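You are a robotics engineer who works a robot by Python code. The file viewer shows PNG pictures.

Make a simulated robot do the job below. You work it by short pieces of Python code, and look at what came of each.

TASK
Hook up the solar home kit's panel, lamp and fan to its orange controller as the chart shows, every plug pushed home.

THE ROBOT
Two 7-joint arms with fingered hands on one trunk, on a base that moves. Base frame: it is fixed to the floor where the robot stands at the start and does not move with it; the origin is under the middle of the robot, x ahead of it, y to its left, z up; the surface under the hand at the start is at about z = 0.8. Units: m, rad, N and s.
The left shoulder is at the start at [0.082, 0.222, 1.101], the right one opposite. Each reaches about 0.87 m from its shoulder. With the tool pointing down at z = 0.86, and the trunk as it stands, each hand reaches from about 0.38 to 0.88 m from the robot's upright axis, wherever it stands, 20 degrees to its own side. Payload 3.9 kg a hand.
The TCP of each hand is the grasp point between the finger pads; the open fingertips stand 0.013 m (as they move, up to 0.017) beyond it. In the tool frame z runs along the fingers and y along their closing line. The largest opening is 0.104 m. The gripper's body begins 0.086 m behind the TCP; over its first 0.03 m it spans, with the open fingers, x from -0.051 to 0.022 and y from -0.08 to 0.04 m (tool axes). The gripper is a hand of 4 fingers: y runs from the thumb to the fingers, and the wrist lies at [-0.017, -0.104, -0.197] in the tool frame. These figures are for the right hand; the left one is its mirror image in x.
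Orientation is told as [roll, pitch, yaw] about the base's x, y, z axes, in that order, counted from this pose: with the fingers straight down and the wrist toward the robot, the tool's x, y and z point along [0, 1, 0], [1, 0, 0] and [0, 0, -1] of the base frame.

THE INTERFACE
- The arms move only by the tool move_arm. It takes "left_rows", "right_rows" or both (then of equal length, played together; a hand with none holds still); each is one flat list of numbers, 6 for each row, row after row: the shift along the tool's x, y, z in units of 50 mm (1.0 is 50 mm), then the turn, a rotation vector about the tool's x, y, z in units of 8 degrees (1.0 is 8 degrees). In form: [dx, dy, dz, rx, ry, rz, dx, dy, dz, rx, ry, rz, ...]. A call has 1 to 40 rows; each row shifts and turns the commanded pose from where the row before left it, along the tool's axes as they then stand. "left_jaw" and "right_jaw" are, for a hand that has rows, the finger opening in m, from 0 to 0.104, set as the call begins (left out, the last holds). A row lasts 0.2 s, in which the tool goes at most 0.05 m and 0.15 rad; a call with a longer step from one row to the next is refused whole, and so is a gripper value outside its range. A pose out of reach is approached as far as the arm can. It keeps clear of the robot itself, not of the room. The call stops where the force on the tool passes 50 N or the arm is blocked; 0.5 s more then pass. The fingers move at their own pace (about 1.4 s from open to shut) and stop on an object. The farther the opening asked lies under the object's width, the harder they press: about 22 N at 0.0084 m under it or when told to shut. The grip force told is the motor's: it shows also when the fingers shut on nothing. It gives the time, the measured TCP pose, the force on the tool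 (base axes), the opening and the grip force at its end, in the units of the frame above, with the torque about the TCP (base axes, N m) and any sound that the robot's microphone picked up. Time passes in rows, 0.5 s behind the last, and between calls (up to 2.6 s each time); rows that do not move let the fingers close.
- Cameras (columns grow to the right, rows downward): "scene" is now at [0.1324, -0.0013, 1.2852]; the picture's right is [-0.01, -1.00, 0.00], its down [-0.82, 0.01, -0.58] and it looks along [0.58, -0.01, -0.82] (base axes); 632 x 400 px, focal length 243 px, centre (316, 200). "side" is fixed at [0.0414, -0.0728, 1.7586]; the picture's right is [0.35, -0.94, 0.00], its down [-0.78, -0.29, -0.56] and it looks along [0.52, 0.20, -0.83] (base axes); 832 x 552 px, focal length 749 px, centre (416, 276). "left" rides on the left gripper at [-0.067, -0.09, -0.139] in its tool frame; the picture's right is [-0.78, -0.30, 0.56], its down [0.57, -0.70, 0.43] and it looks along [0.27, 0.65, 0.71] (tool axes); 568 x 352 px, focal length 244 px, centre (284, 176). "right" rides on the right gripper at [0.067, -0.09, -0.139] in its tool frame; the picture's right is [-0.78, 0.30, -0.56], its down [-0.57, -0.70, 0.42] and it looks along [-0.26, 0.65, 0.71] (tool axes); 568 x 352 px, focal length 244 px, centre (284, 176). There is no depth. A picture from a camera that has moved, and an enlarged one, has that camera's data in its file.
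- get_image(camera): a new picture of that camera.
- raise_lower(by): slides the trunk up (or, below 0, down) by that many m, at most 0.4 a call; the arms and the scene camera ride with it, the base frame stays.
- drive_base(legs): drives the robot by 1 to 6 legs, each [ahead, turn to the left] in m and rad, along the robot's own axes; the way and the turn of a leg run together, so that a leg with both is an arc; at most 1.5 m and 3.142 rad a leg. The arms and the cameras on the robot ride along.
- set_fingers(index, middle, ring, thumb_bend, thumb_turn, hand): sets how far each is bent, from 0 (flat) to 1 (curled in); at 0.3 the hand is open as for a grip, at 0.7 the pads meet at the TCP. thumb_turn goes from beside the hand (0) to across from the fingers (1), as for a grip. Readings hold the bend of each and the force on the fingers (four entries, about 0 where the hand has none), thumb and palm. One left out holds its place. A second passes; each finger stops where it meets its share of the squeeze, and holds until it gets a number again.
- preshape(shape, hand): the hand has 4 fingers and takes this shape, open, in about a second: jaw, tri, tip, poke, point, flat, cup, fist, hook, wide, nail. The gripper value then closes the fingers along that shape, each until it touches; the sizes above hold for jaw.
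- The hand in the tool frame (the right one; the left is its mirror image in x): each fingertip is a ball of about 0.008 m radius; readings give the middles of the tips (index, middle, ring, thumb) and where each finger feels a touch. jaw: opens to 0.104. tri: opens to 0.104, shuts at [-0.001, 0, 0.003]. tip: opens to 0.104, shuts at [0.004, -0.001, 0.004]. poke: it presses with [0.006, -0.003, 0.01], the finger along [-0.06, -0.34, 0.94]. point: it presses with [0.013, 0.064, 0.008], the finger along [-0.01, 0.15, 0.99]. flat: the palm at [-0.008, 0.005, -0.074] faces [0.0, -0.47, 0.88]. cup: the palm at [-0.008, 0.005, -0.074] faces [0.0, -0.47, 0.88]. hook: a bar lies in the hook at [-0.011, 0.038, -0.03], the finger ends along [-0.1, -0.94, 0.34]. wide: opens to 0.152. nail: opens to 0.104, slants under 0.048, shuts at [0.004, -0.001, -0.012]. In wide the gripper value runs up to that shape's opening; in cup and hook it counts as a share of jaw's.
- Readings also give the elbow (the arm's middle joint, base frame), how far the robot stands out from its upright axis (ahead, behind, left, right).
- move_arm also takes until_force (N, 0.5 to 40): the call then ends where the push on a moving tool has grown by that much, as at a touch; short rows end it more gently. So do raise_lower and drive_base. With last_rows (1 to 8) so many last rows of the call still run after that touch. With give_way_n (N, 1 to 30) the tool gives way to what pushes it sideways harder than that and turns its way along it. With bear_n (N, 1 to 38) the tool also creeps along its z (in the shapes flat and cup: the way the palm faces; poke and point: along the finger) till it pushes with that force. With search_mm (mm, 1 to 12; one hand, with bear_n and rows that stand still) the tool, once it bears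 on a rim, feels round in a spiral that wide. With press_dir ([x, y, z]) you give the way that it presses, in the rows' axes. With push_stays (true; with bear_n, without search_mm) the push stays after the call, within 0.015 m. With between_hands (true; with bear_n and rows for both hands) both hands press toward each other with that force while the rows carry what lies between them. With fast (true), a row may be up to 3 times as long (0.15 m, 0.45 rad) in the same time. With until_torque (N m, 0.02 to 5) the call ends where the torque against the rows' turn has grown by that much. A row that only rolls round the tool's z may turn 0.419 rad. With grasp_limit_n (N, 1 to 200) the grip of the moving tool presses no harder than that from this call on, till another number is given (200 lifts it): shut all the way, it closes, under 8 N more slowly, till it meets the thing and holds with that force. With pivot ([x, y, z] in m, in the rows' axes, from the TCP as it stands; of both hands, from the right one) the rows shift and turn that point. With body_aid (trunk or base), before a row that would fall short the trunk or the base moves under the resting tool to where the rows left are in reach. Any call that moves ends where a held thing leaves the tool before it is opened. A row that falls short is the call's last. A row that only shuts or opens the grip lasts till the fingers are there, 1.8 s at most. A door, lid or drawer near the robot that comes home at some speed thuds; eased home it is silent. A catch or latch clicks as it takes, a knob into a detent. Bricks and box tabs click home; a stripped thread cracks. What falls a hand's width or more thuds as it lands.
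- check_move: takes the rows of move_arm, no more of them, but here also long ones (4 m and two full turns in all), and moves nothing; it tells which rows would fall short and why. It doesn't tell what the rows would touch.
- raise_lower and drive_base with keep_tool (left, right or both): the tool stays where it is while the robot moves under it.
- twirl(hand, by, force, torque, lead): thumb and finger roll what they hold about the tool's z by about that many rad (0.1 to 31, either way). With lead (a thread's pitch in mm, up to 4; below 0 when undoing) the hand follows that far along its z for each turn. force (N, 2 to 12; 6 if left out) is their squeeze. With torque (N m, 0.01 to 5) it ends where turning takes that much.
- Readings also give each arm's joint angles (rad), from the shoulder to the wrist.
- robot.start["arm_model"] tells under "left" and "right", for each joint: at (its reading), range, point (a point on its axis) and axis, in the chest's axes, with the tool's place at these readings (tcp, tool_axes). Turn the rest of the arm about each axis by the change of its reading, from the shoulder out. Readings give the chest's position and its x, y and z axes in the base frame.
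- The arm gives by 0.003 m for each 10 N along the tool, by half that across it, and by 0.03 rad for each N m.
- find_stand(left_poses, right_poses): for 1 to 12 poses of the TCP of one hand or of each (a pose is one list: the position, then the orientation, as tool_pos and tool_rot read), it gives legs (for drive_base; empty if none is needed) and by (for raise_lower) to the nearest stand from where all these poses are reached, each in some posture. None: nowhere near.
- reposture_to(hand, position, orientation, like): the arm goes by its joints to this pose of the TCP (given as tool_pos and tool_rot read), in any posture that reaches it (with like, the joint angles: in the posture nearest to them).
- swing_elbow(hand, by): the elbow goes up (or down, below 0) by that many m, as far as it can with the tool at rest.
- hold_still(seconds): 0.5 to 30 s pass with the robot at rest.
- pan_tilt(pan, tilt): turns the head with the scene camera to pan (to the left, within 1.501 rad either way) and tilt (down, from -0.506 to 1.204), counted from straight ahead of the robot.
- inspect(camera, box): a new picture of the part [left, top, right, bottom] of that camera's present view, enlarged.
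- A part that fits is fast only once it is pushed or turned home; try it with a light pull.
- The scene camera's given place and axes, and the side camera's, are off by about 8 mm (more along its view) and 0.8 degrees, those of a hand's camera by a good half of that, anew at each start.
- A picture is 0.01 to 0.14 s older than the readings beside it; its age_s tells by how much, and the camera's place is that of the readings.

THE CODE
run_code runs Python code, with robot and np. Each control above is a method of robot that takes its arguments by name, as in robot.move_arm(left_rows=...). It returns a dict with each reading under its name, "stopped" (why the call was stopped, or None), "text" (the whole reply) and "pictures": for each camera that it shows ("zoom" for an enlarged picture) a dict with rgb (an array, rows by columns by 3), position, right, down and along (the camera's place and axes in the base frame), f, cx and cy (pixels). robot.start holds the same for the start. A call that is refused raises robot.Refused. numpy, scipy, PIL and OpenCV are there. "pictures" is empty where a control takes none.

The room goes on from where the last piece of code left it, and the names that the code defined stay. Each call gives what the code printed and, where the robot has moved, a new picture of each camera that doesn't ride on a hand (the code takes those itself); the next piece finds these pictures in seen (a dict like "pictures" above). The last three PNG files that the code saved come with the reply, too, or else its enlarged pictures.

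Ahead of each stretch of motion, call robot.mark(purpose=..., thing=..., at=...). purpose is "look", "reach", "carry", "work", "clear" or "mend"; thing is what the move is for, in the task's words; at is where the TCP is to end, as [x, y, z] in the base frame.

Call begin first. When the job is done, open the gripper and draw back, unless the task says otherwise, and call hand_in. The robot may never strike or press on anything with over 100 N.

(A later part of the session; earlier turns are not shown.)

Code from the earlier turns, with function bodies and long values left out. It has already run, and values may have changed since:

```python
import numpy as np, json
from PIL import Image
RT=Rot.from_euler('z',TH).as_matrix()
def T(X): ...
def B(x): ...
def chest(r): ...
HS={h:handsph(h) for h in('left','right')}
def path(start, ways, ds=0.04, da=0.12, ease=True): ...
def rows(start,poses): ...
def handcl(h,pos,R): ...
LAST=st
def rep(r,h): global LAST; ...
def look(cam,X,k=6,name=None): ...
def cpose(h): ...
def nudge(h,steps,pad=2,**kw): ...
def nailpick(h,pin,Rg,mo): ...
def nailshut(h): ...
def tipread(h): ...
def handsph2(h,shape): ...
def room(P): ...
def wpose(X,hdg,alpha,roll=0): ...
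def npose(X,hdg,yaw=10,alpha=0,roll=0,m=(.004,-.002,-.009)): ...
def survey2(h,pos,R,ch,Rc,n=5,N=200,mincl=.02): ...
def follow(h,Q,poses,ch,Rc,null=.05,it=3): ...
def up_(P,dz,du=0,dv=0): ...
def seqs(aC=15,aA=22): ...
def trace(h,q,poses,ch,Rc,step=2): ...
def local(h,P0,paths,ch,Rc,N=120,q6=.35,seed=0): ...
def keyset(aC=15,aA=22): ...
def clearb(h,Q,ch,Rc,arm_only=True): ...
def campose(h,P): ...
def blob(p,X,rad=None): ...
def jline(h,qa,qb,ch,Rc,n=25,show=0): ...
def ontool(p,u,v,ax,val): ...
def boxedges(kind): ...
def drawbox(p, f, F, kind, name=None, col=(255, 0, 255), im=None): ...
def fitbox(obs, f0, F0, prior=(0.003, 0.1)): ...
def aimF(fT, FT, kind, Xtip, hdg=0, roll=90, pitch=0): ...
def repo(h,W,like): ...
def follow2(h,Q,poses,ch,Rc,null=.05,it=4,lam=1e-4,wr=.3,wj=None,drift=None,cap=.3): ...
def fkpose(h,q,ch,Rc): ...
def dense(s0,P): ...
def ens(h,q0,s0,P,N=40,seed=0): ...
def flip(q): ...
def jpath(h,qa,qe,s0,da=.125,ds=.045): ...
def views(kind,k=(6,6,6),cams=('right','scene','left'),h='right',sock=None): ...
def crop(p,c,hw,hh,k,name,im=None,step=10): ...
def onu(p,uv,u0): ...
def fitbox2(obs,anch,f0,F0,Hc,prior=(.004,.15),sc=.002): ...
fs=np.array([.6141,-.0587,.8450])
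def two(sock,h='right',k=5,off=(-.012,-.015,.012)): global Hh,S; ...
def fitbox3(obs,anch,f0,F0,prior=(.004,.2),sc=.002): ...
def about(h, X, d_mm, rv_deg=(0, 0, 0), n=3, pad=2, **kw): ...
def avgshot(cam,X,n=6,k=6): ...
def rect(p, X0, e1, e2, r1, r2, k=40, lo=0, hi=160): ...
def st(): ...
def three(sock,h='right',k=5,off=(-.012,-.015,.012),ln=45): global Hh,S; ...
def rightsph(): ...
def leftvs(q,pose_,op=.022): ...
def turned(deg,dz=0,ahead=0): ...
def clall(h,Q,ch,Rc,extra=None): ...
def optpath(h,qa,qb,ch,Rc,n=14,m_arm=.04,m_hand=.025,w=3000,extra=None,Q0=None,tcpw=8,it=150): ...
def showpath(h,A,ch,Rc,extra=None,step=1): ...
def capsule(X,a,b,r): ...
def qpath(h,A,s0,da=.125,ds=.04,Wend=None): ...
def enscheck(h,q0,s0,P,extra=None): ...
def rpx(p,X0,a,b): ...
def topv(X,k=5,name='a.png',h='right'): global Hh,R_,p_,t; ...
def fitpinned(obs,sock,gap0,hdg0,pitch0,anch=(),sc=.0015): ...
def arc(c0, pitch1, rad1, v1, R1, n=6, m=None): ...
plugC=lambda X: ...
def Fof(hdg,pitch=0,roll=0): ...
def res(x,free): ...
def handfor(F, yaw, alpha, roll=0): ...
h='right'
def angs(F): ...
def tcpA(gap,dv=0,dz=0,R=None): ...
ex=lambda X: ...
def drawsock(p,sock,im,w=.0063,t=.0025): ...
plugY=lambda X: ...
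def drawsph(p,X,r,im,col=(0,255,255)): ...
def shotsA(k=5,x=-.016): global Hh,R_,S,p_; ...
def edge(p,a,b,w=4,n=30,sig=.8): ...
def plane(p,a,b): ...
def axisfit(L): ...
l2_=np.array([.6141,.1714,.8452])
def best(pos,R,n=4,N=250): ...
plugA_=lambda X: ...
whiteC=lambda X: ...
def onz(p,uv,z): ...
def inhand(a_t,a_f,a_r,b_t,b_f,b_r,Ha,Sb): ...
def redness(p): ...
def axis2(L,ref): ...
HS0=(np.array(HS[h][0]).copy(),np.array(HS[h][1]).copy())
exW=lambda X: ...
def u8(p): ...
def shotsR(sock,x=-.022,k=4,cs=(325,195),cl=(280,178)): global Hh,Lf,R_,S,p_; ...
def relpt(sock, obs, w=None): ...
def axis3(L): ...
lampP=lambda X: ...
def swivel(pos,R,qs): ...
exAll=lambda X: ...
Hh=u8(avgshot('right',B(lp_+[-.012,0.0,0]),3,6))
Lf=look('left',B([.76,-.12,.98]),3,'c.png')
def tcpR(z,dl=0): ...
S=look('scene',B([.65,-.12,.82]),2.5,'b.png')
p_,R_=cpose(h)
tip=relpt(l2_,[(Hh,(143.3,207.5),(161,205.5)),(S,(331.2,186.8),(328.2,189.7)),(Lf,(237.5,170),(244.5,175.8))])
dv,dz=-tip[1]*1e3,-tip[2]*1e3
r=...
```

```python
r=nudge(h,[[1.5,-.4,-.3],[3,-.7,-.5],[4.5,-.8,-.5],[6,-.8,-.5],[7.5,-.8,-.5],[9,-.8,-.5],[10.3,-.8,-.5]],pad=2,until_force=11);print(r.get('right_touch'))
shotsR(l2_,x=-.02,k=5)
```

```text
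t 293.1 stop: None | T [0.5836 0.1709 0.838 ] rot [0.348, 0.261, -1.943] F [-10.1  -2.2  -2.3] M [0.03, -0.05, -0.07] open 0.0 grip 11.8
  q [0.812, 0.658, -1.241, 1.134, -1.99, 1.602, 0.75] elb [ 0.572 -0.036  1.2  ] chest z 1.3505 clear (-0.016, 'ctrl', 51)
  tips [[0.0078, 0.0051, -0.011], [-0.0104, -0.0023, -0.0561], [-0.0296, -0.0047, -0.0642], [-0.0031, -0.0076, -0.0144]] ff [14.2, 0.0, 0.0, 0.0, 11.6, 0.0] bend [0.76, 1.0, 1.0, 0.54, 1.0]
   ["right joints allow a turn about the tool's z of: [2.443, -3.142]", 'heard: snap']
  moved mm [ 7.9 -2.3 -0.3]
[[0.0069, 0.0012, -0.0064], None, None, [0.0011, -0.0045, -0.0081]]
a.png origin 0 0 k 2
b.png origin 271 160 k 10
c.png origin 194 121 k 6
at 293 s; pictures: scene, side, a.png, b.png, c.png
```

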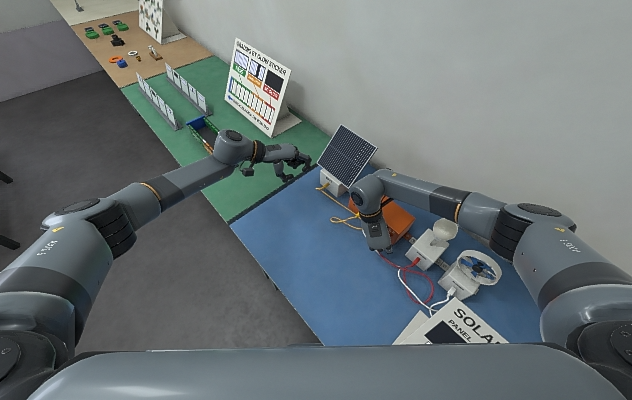

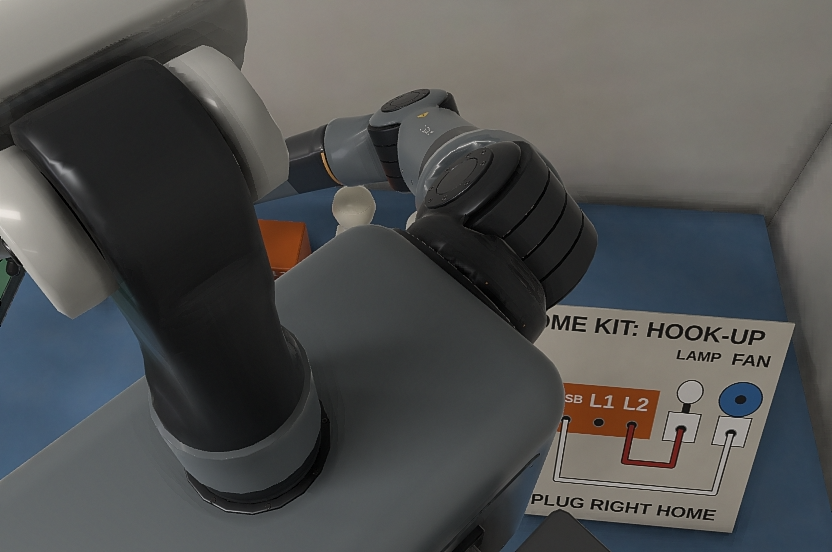

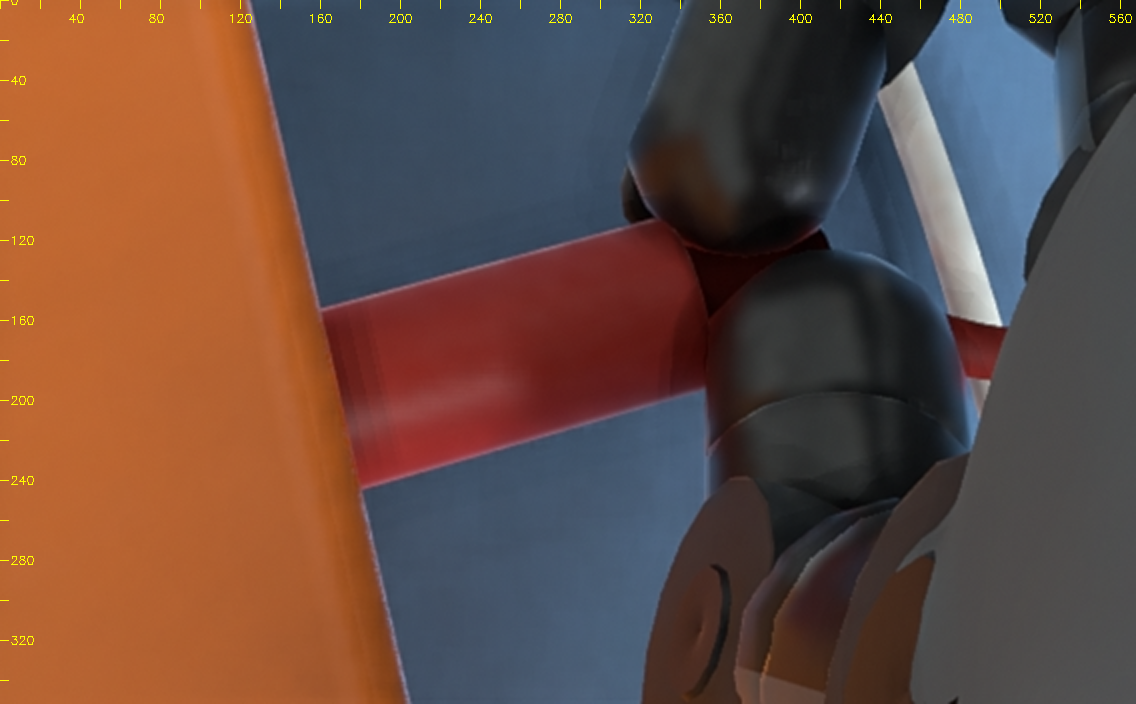

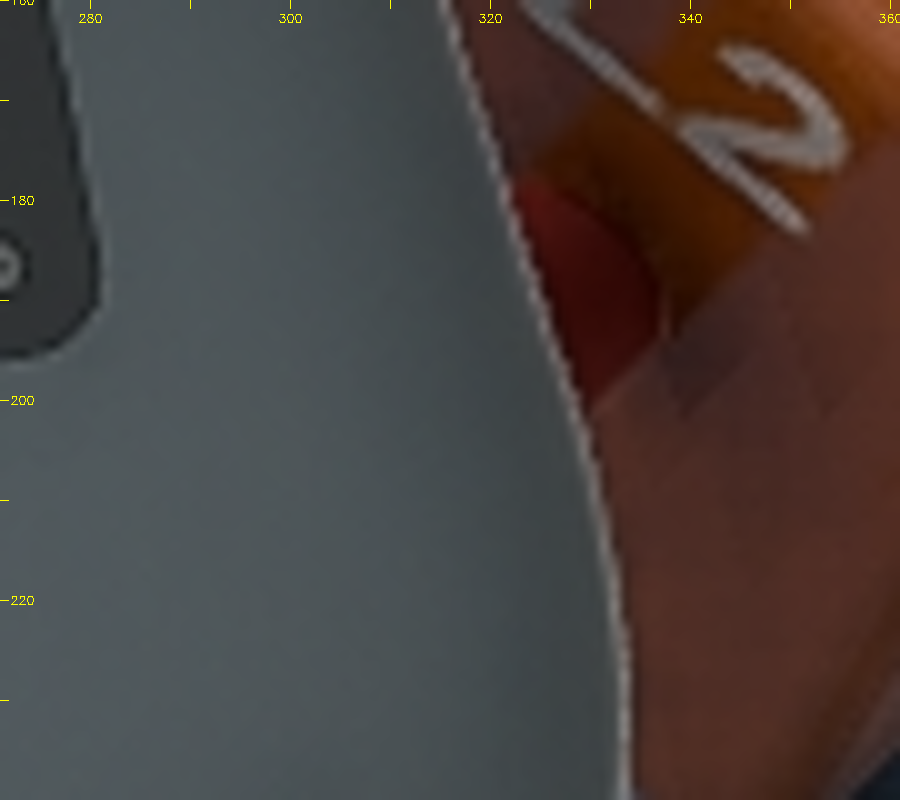

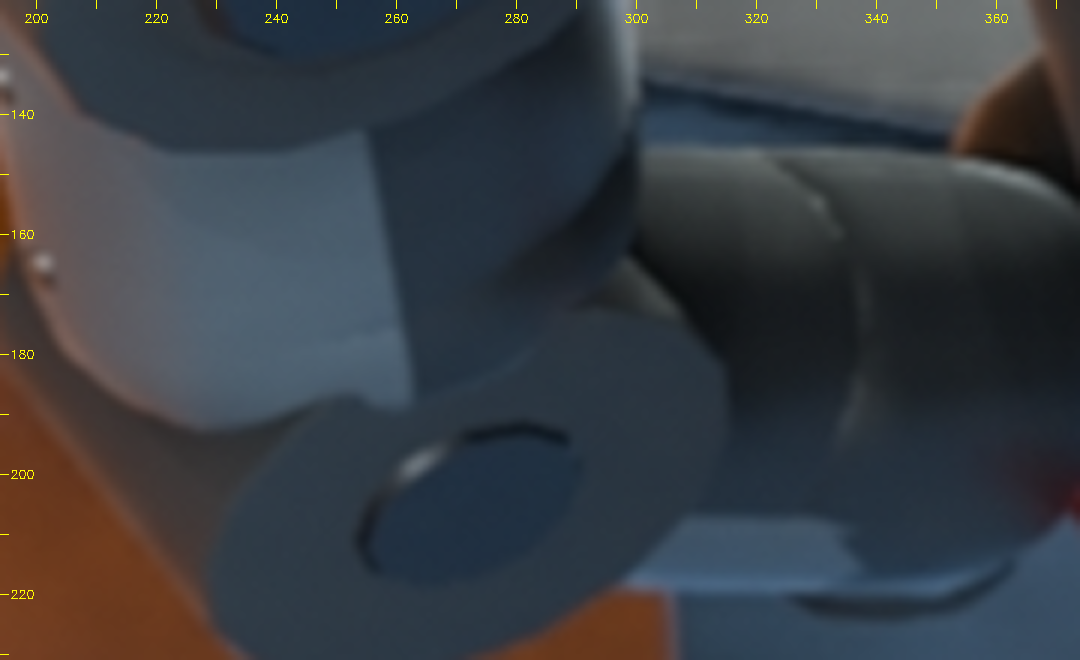

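```python
r=nudge(h,[[-3.5,0,-.2],[-7,0,-.4],[-9,0,-.4],[-10.7,0,-.4]],pad=3);print(r.get('right_touch'))
shotsR(l2_,x=-.02,k=5)
```

```text
t 294.6 stop: None | T [0.5816 0.1693 0.8364] rot [0.351, 0.266, -1.943] F [ 5.1 -1.2  0.2] M [-0.02, 0.07, -0.01] open 0.0 grip 11.9
  q [0.808, 0.658, -1.243, 1.148, -1.995, 1.602, 0.766] elb [ 0.57  -0.036  1.201] chest z 1.3487 clear (-0.015, 'ctrl', 51)
  tips [[0.0071, 0.004, -0.0122], [-0.0104, -0.0023, -0.0561], [-0.0296, -0.0047, -0.0642], [-0.0026, -0.0087, -0.0127]] ff [11.8, 0.1, 0.0, 0.0, 10.9, 0.0] bend [0.76, 1.0, 1.0, 0.53, 1.0]
   ["right joints allow a turn about the tool's z of: [2.443, -3.142]"]
  moved mm [-1.5  0.9 -2.9]
[[0.0047, -0.0003, -0.0078], None, None, [0.0005, -0.0035, -0.0091]]
a.png origin 0 0 k 2
b.png origin 271 160 k 10
c.png origin 194 121 k 6
at 295 s; pictures: scene, side, a.png, b.png, c.png
```

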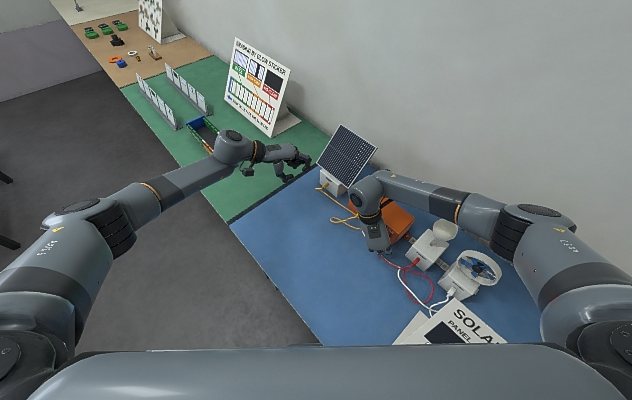

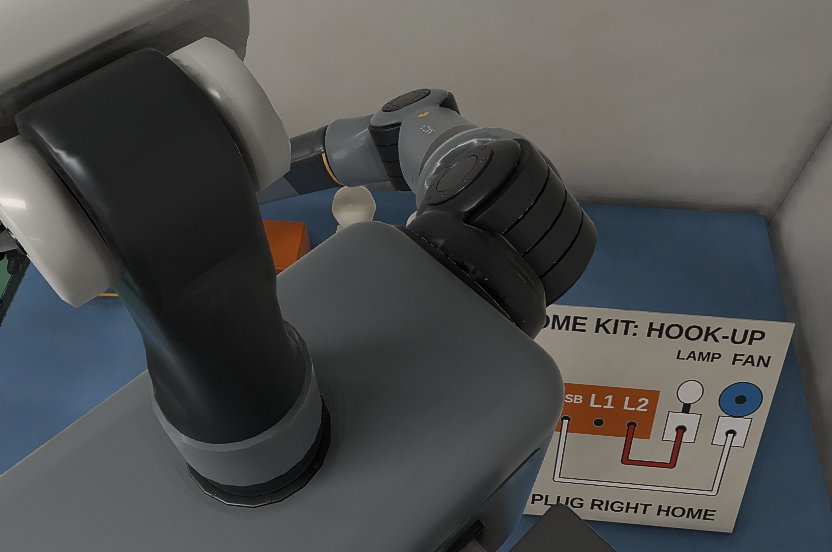

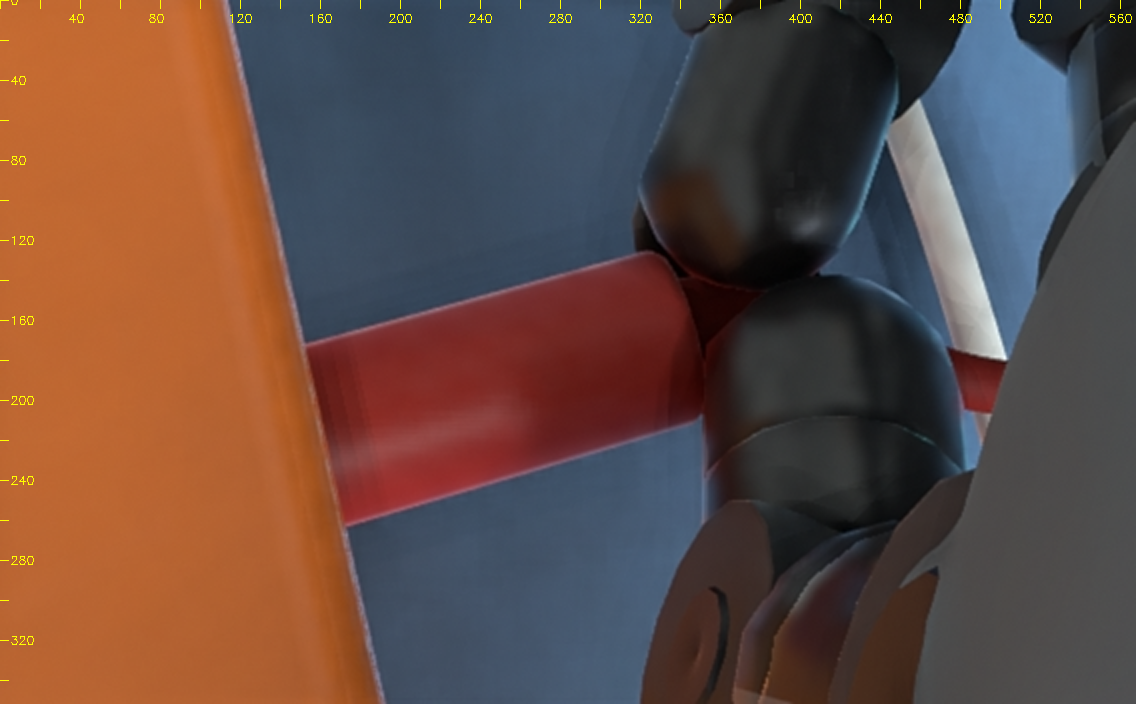

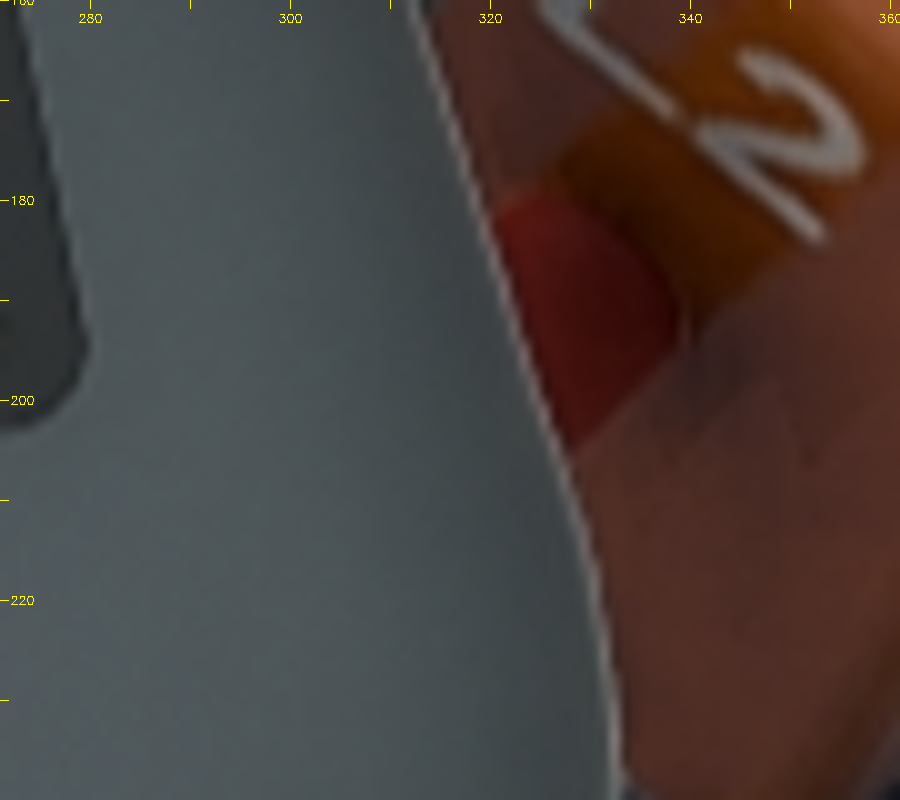

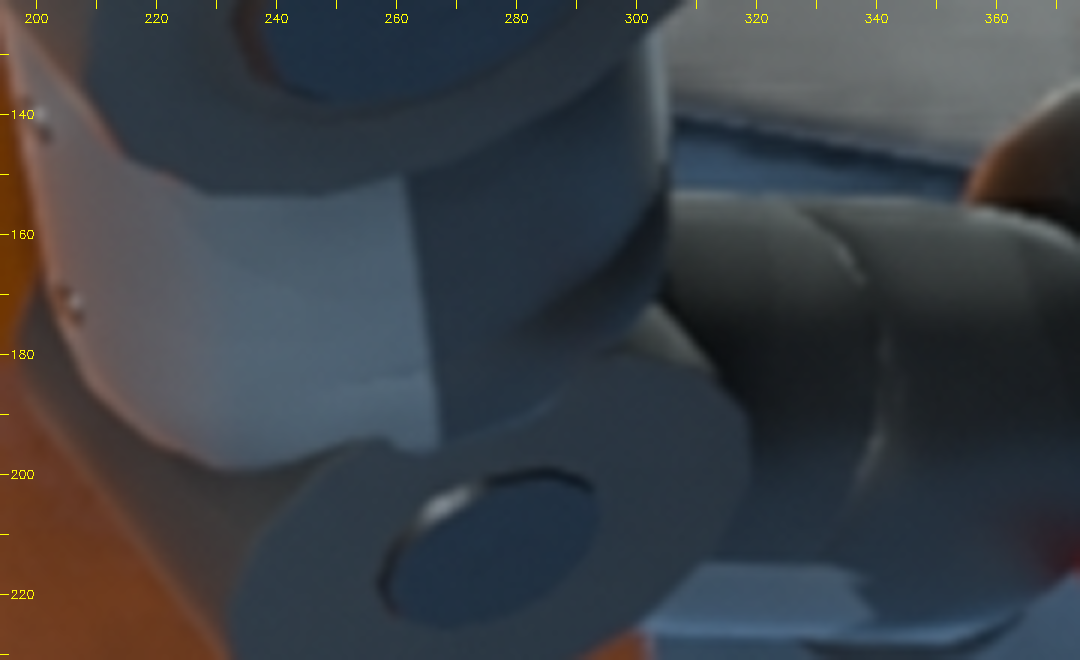

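```python
HS[h]=HS0;ch,Rc=chest(LAST);s0=cpose(h)
pe=s0[0]+B([-.075,0,.16])
robot.mark(purpose='clear',thing="controller's red plug",at=[float(x) for x in pe])
r=nudge(h,[[2.7,0,0],[2.7,0,0],[2.7,0,0],[0,0,7],[-9,0,25],[-22,0,50]],pad=0,right_jaw=0.016)
Hh=u8(avgshot('right',B(l2_+[-.012,0.0,0]),3,6));crop(Hh,(284,176),284,176,2,'a.png',step=20)
p1=robot.get_image(camera='right')['pictures']['right'];p1['cam']='right'
Image.fromarray(np.asarray(p1['rgb'])).resize((1136,704)).save('b.png')
```

```text
t 296.3 stop: None | T [0.5581 0.1711 0.8867] rot [0.351, 0.267, -1.941] F [-0.2 -0.   0.9] M [0.03, -0.01, -0.02] open 0.0182 grip 0.1
  q [0.836, 0.737, -1.222, 1.353, -1.95, 1.696, 0.874] elb [ 0.581 -0.048  1.218] chest z 1.3499 clear (0.044, 'ctrl', 48)
  tips [[0.0086, 0.0153, -0.0126], [-0.0108, -0.003, -0.0457], [-0.0297, -0.0072, -0.0537], [0.0006, -0.0175, -0.0129]] ff [0.1, 0.0, 0.0, 0.1, 0.1, 0.0] bend [0.73, 0.93, 0.95, 0.5, 1.0]
   ["right joints allow a turn about the tool's z of: [2.443, -3.316]"]
  moved mm [-22.5  -1.5  51.4]
a.png origin 0 0 k 2
at 296 s; pictures: scene, side, a.png, b.png
```

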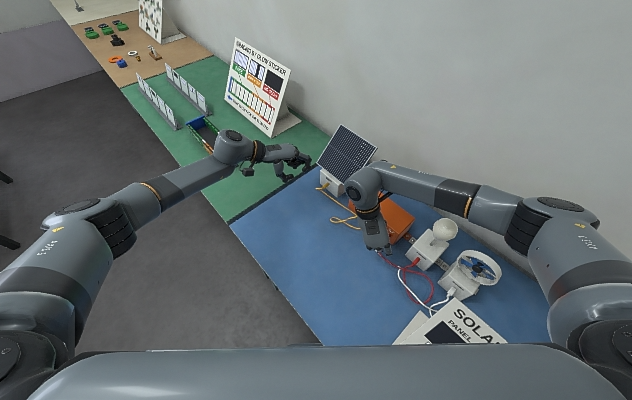

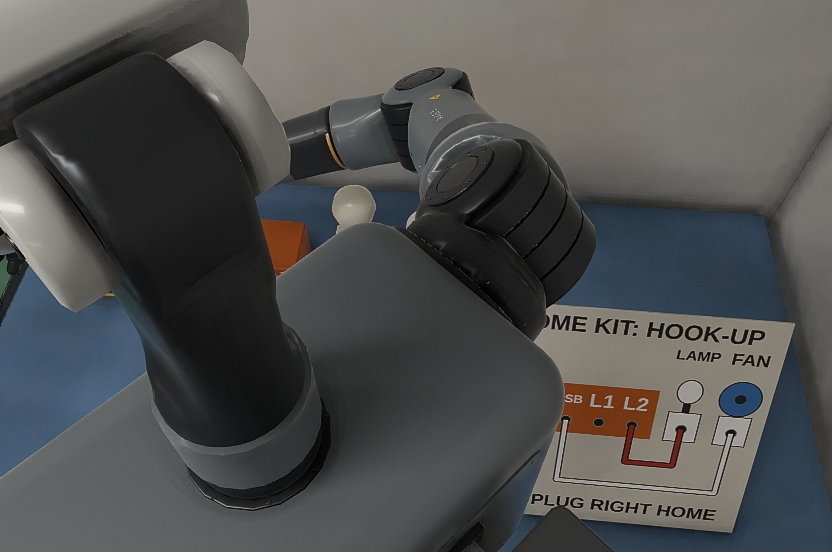

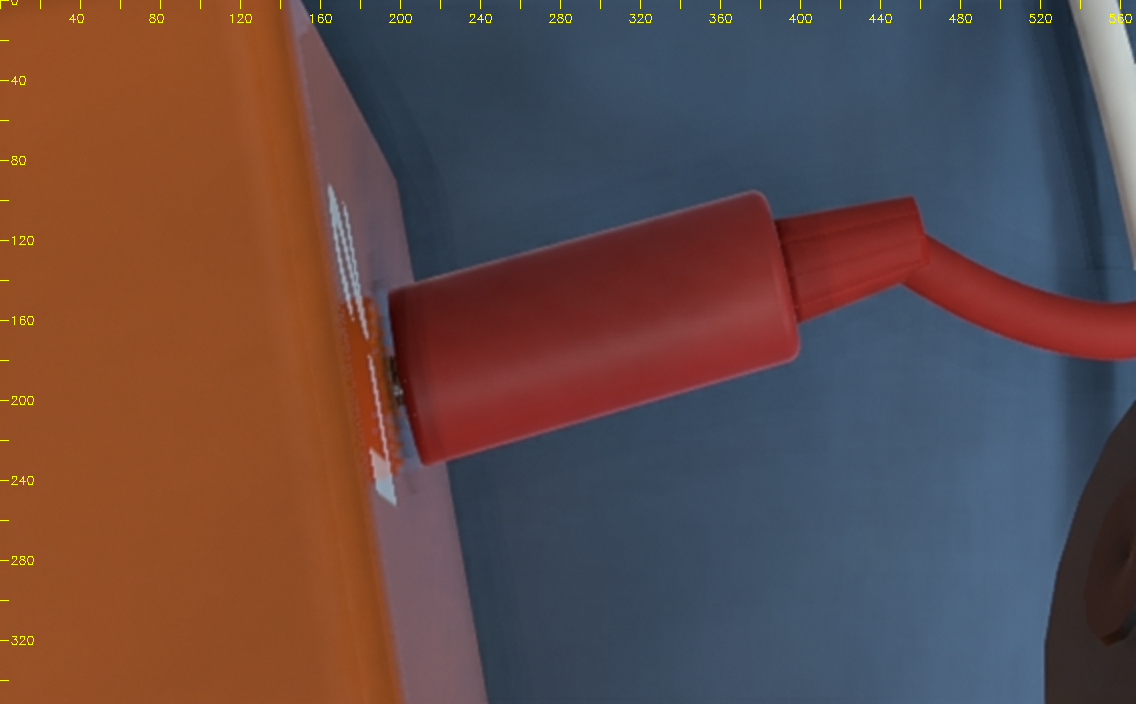

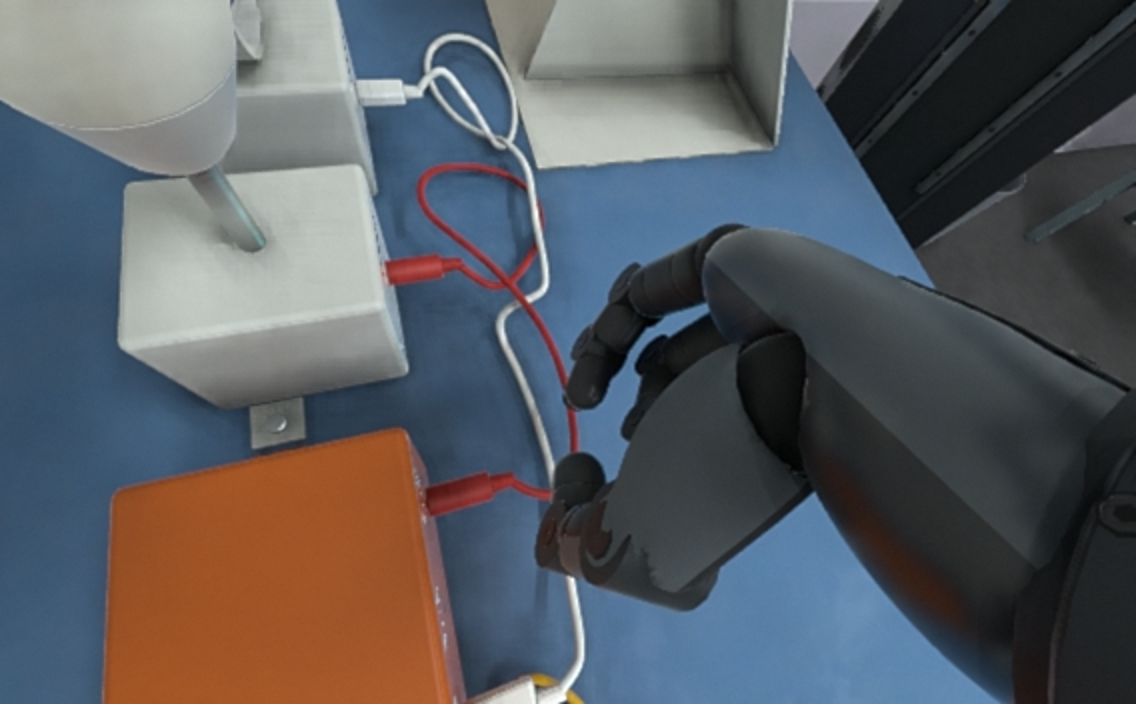

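```python
ch,Rc=chest(LAST);s0=cpose(h);q0=np.array(LAST['right_joint angles'])
pe=s0[0]+B([-.055,.0,.13])
P=path(s0,[(pe,s0[1])],.035,.1)
H=enscheck(h,q0,s0,P,exAll);d_,ks=clall(h,H.reshape(-1,7),ch,Rc,exAll);print({k:round(float(d_[:,:,i].min()),3) for i,k in enumerate(ks) if d_[:,:,i].min()<.08})
sL=cpose('left');print('left',handcl('left',*sL))
assert d_.min()>.03
robot.mark(purpose='clear',thing="controller's red plug",at=[float(x) for x in pe])
rr=rows(s0,P)+[0.]*6
r=robot.move_arm(right_rows=rr,left_rows=[0.]*len(rr),right_jaw=0.08,left_jaw=0.08);rep(r,h);print(r['left_opening'],r['left_contact_force'])
S=look('scene',B([.62,.17,.84]),2,'a.png')
Lf=look('left',B([.6,.17,.845]),2,'b.png')
p1=robot.get_image(camera='right')['pictures']['right'];p1['cam']='right'
Image.fromarray(np.asarray(p1['rgb'])).resize((1136,704)).save('c.png')
```

```text
rows 7 end [ 1.28  0.9  -1.55  1.71 -1.5   1.65  1.15] sd [0.11 0.01 0.13 0.   0.08 0.08 0.01] arm clearance min/10%/median 0.113 0.114 0.115 bulb max step 0.07
{'ctrl': 0.05, 'lamp': 0.078, 'plugA': 0.073}
left [('pbase', 0.157), ('panel', 0.161), ('table', 0.175)]
t 298.0 stop: None | T [0.5009 0.1735 1.017 ] rot [0.351, 0.266, -1.941] F [-0.3  1.4 -0.3] M [0.0, 0.02, -0.01] open 0.0803 grip 0.1
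  q [1.112, 0.866, -1.346, 1.695, -1.632, 1.782, 1.152] elb [ 0.608 -0.037  1.298] chest z 1.3523 clear (0.155, 'bulb', 49)
  tips [[0.0108, 0.0467, 0.0043], [-0.0108, -0.003, -0.0457], [-0.0297, -0.0072, -0.0537], [-0.0003, -0.0491, 0.0031]] ff [0.2, 0.0, 0.1, 0.0, 0.1, 0.0] bend [0.39, 0.93, 0.95, 0.4, 0.99]
   ["left joints allow a turn about the tool's z of: [0.524, -1.571]", "right joints allow a turn about the tool's z of: [1.92, -4.363]"]
0.0792 [-0.2, 0.6, 0.0]
at 298 s; pictures: scene, side, a.png, b.png, c.png
```

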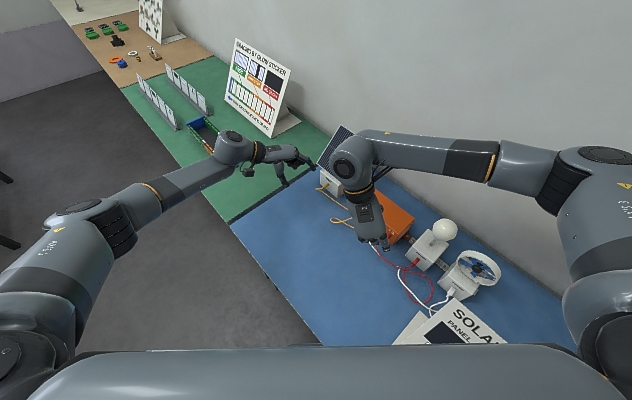

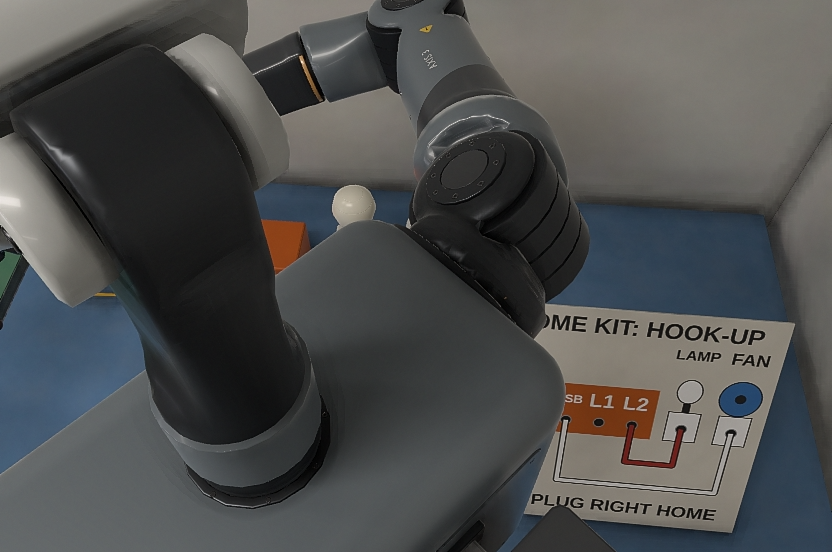

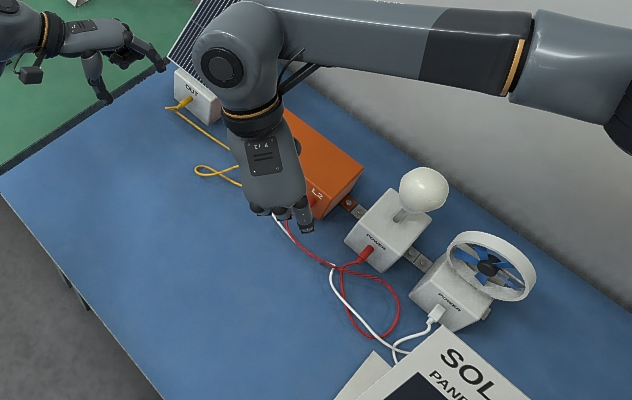

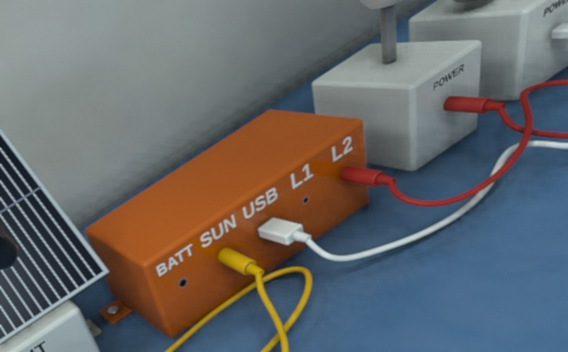

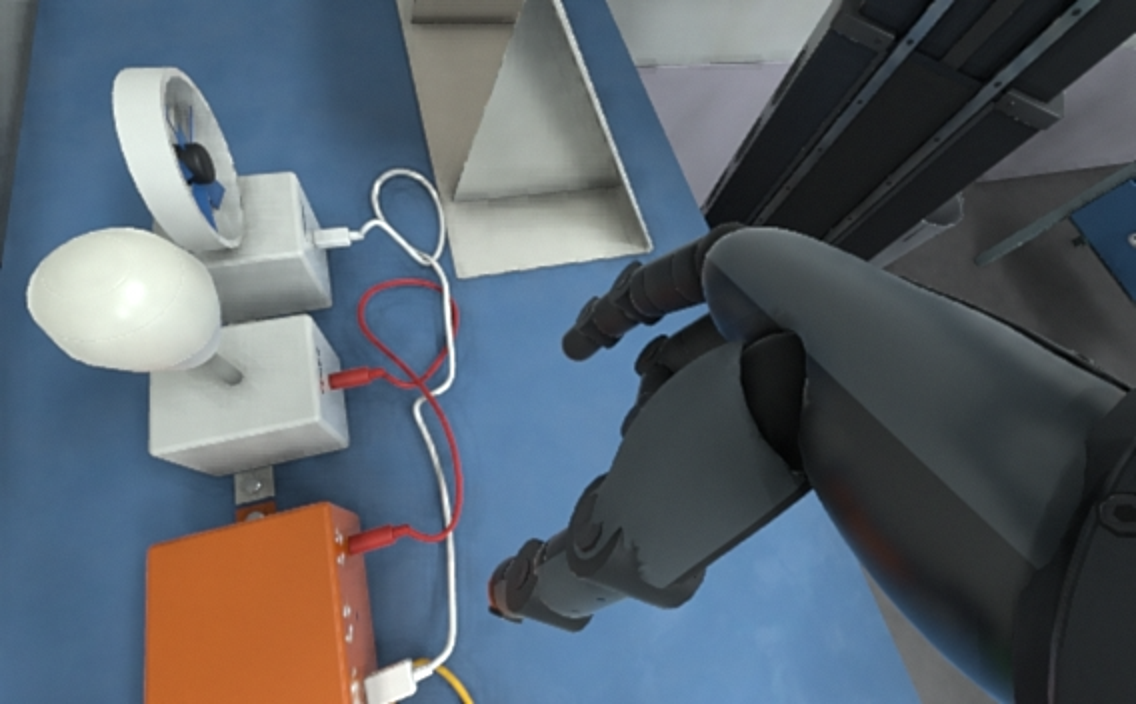

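```python
a=look('scene',onz({**seen['scene'],'cam':'scene'},(327,185),.845)@RT.T,6,None)
b=look('scene',B(np.array(fs)+[-.012,0,0]),6,None)
Image.fromarray(np.concatenate([np.asarray(a['rgb'])[100:300,200:430],np.asarray(b['rgb'])[100:300,200:430]],1)).resize((1380,600),Image.BICUBIC).save('a.png')
c=look('left',B([.605,.235,.845]),4,None);Image.fromarray(np.asarray(c['rgb'])).resize((1136,704),Image.BICUBIC).save('b.png')
```

```text
at 298 s; pictures: a.png, b.png
```

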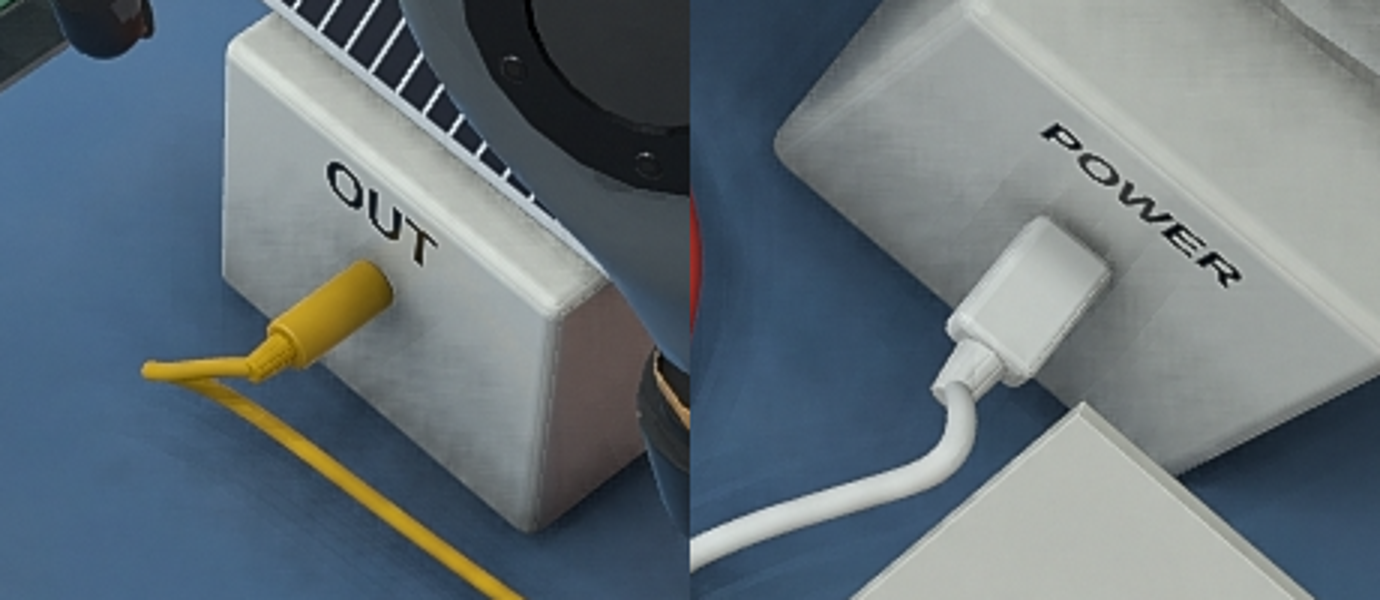

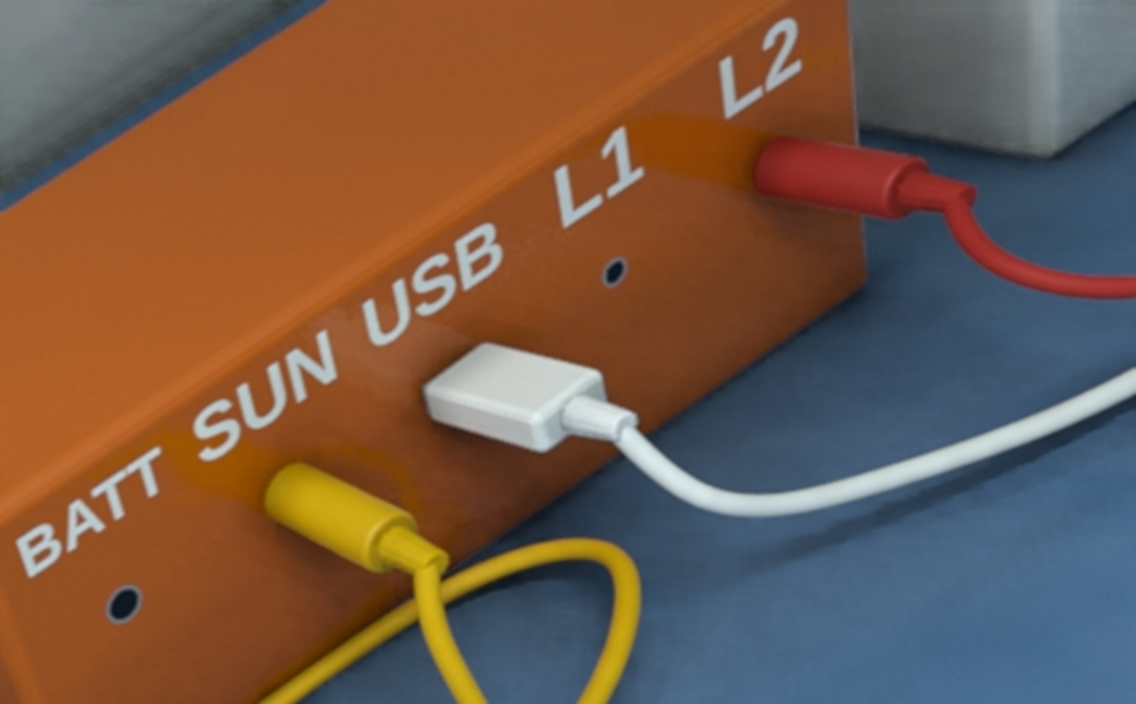

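Request:
hand_in()

```text
Handed in.
```

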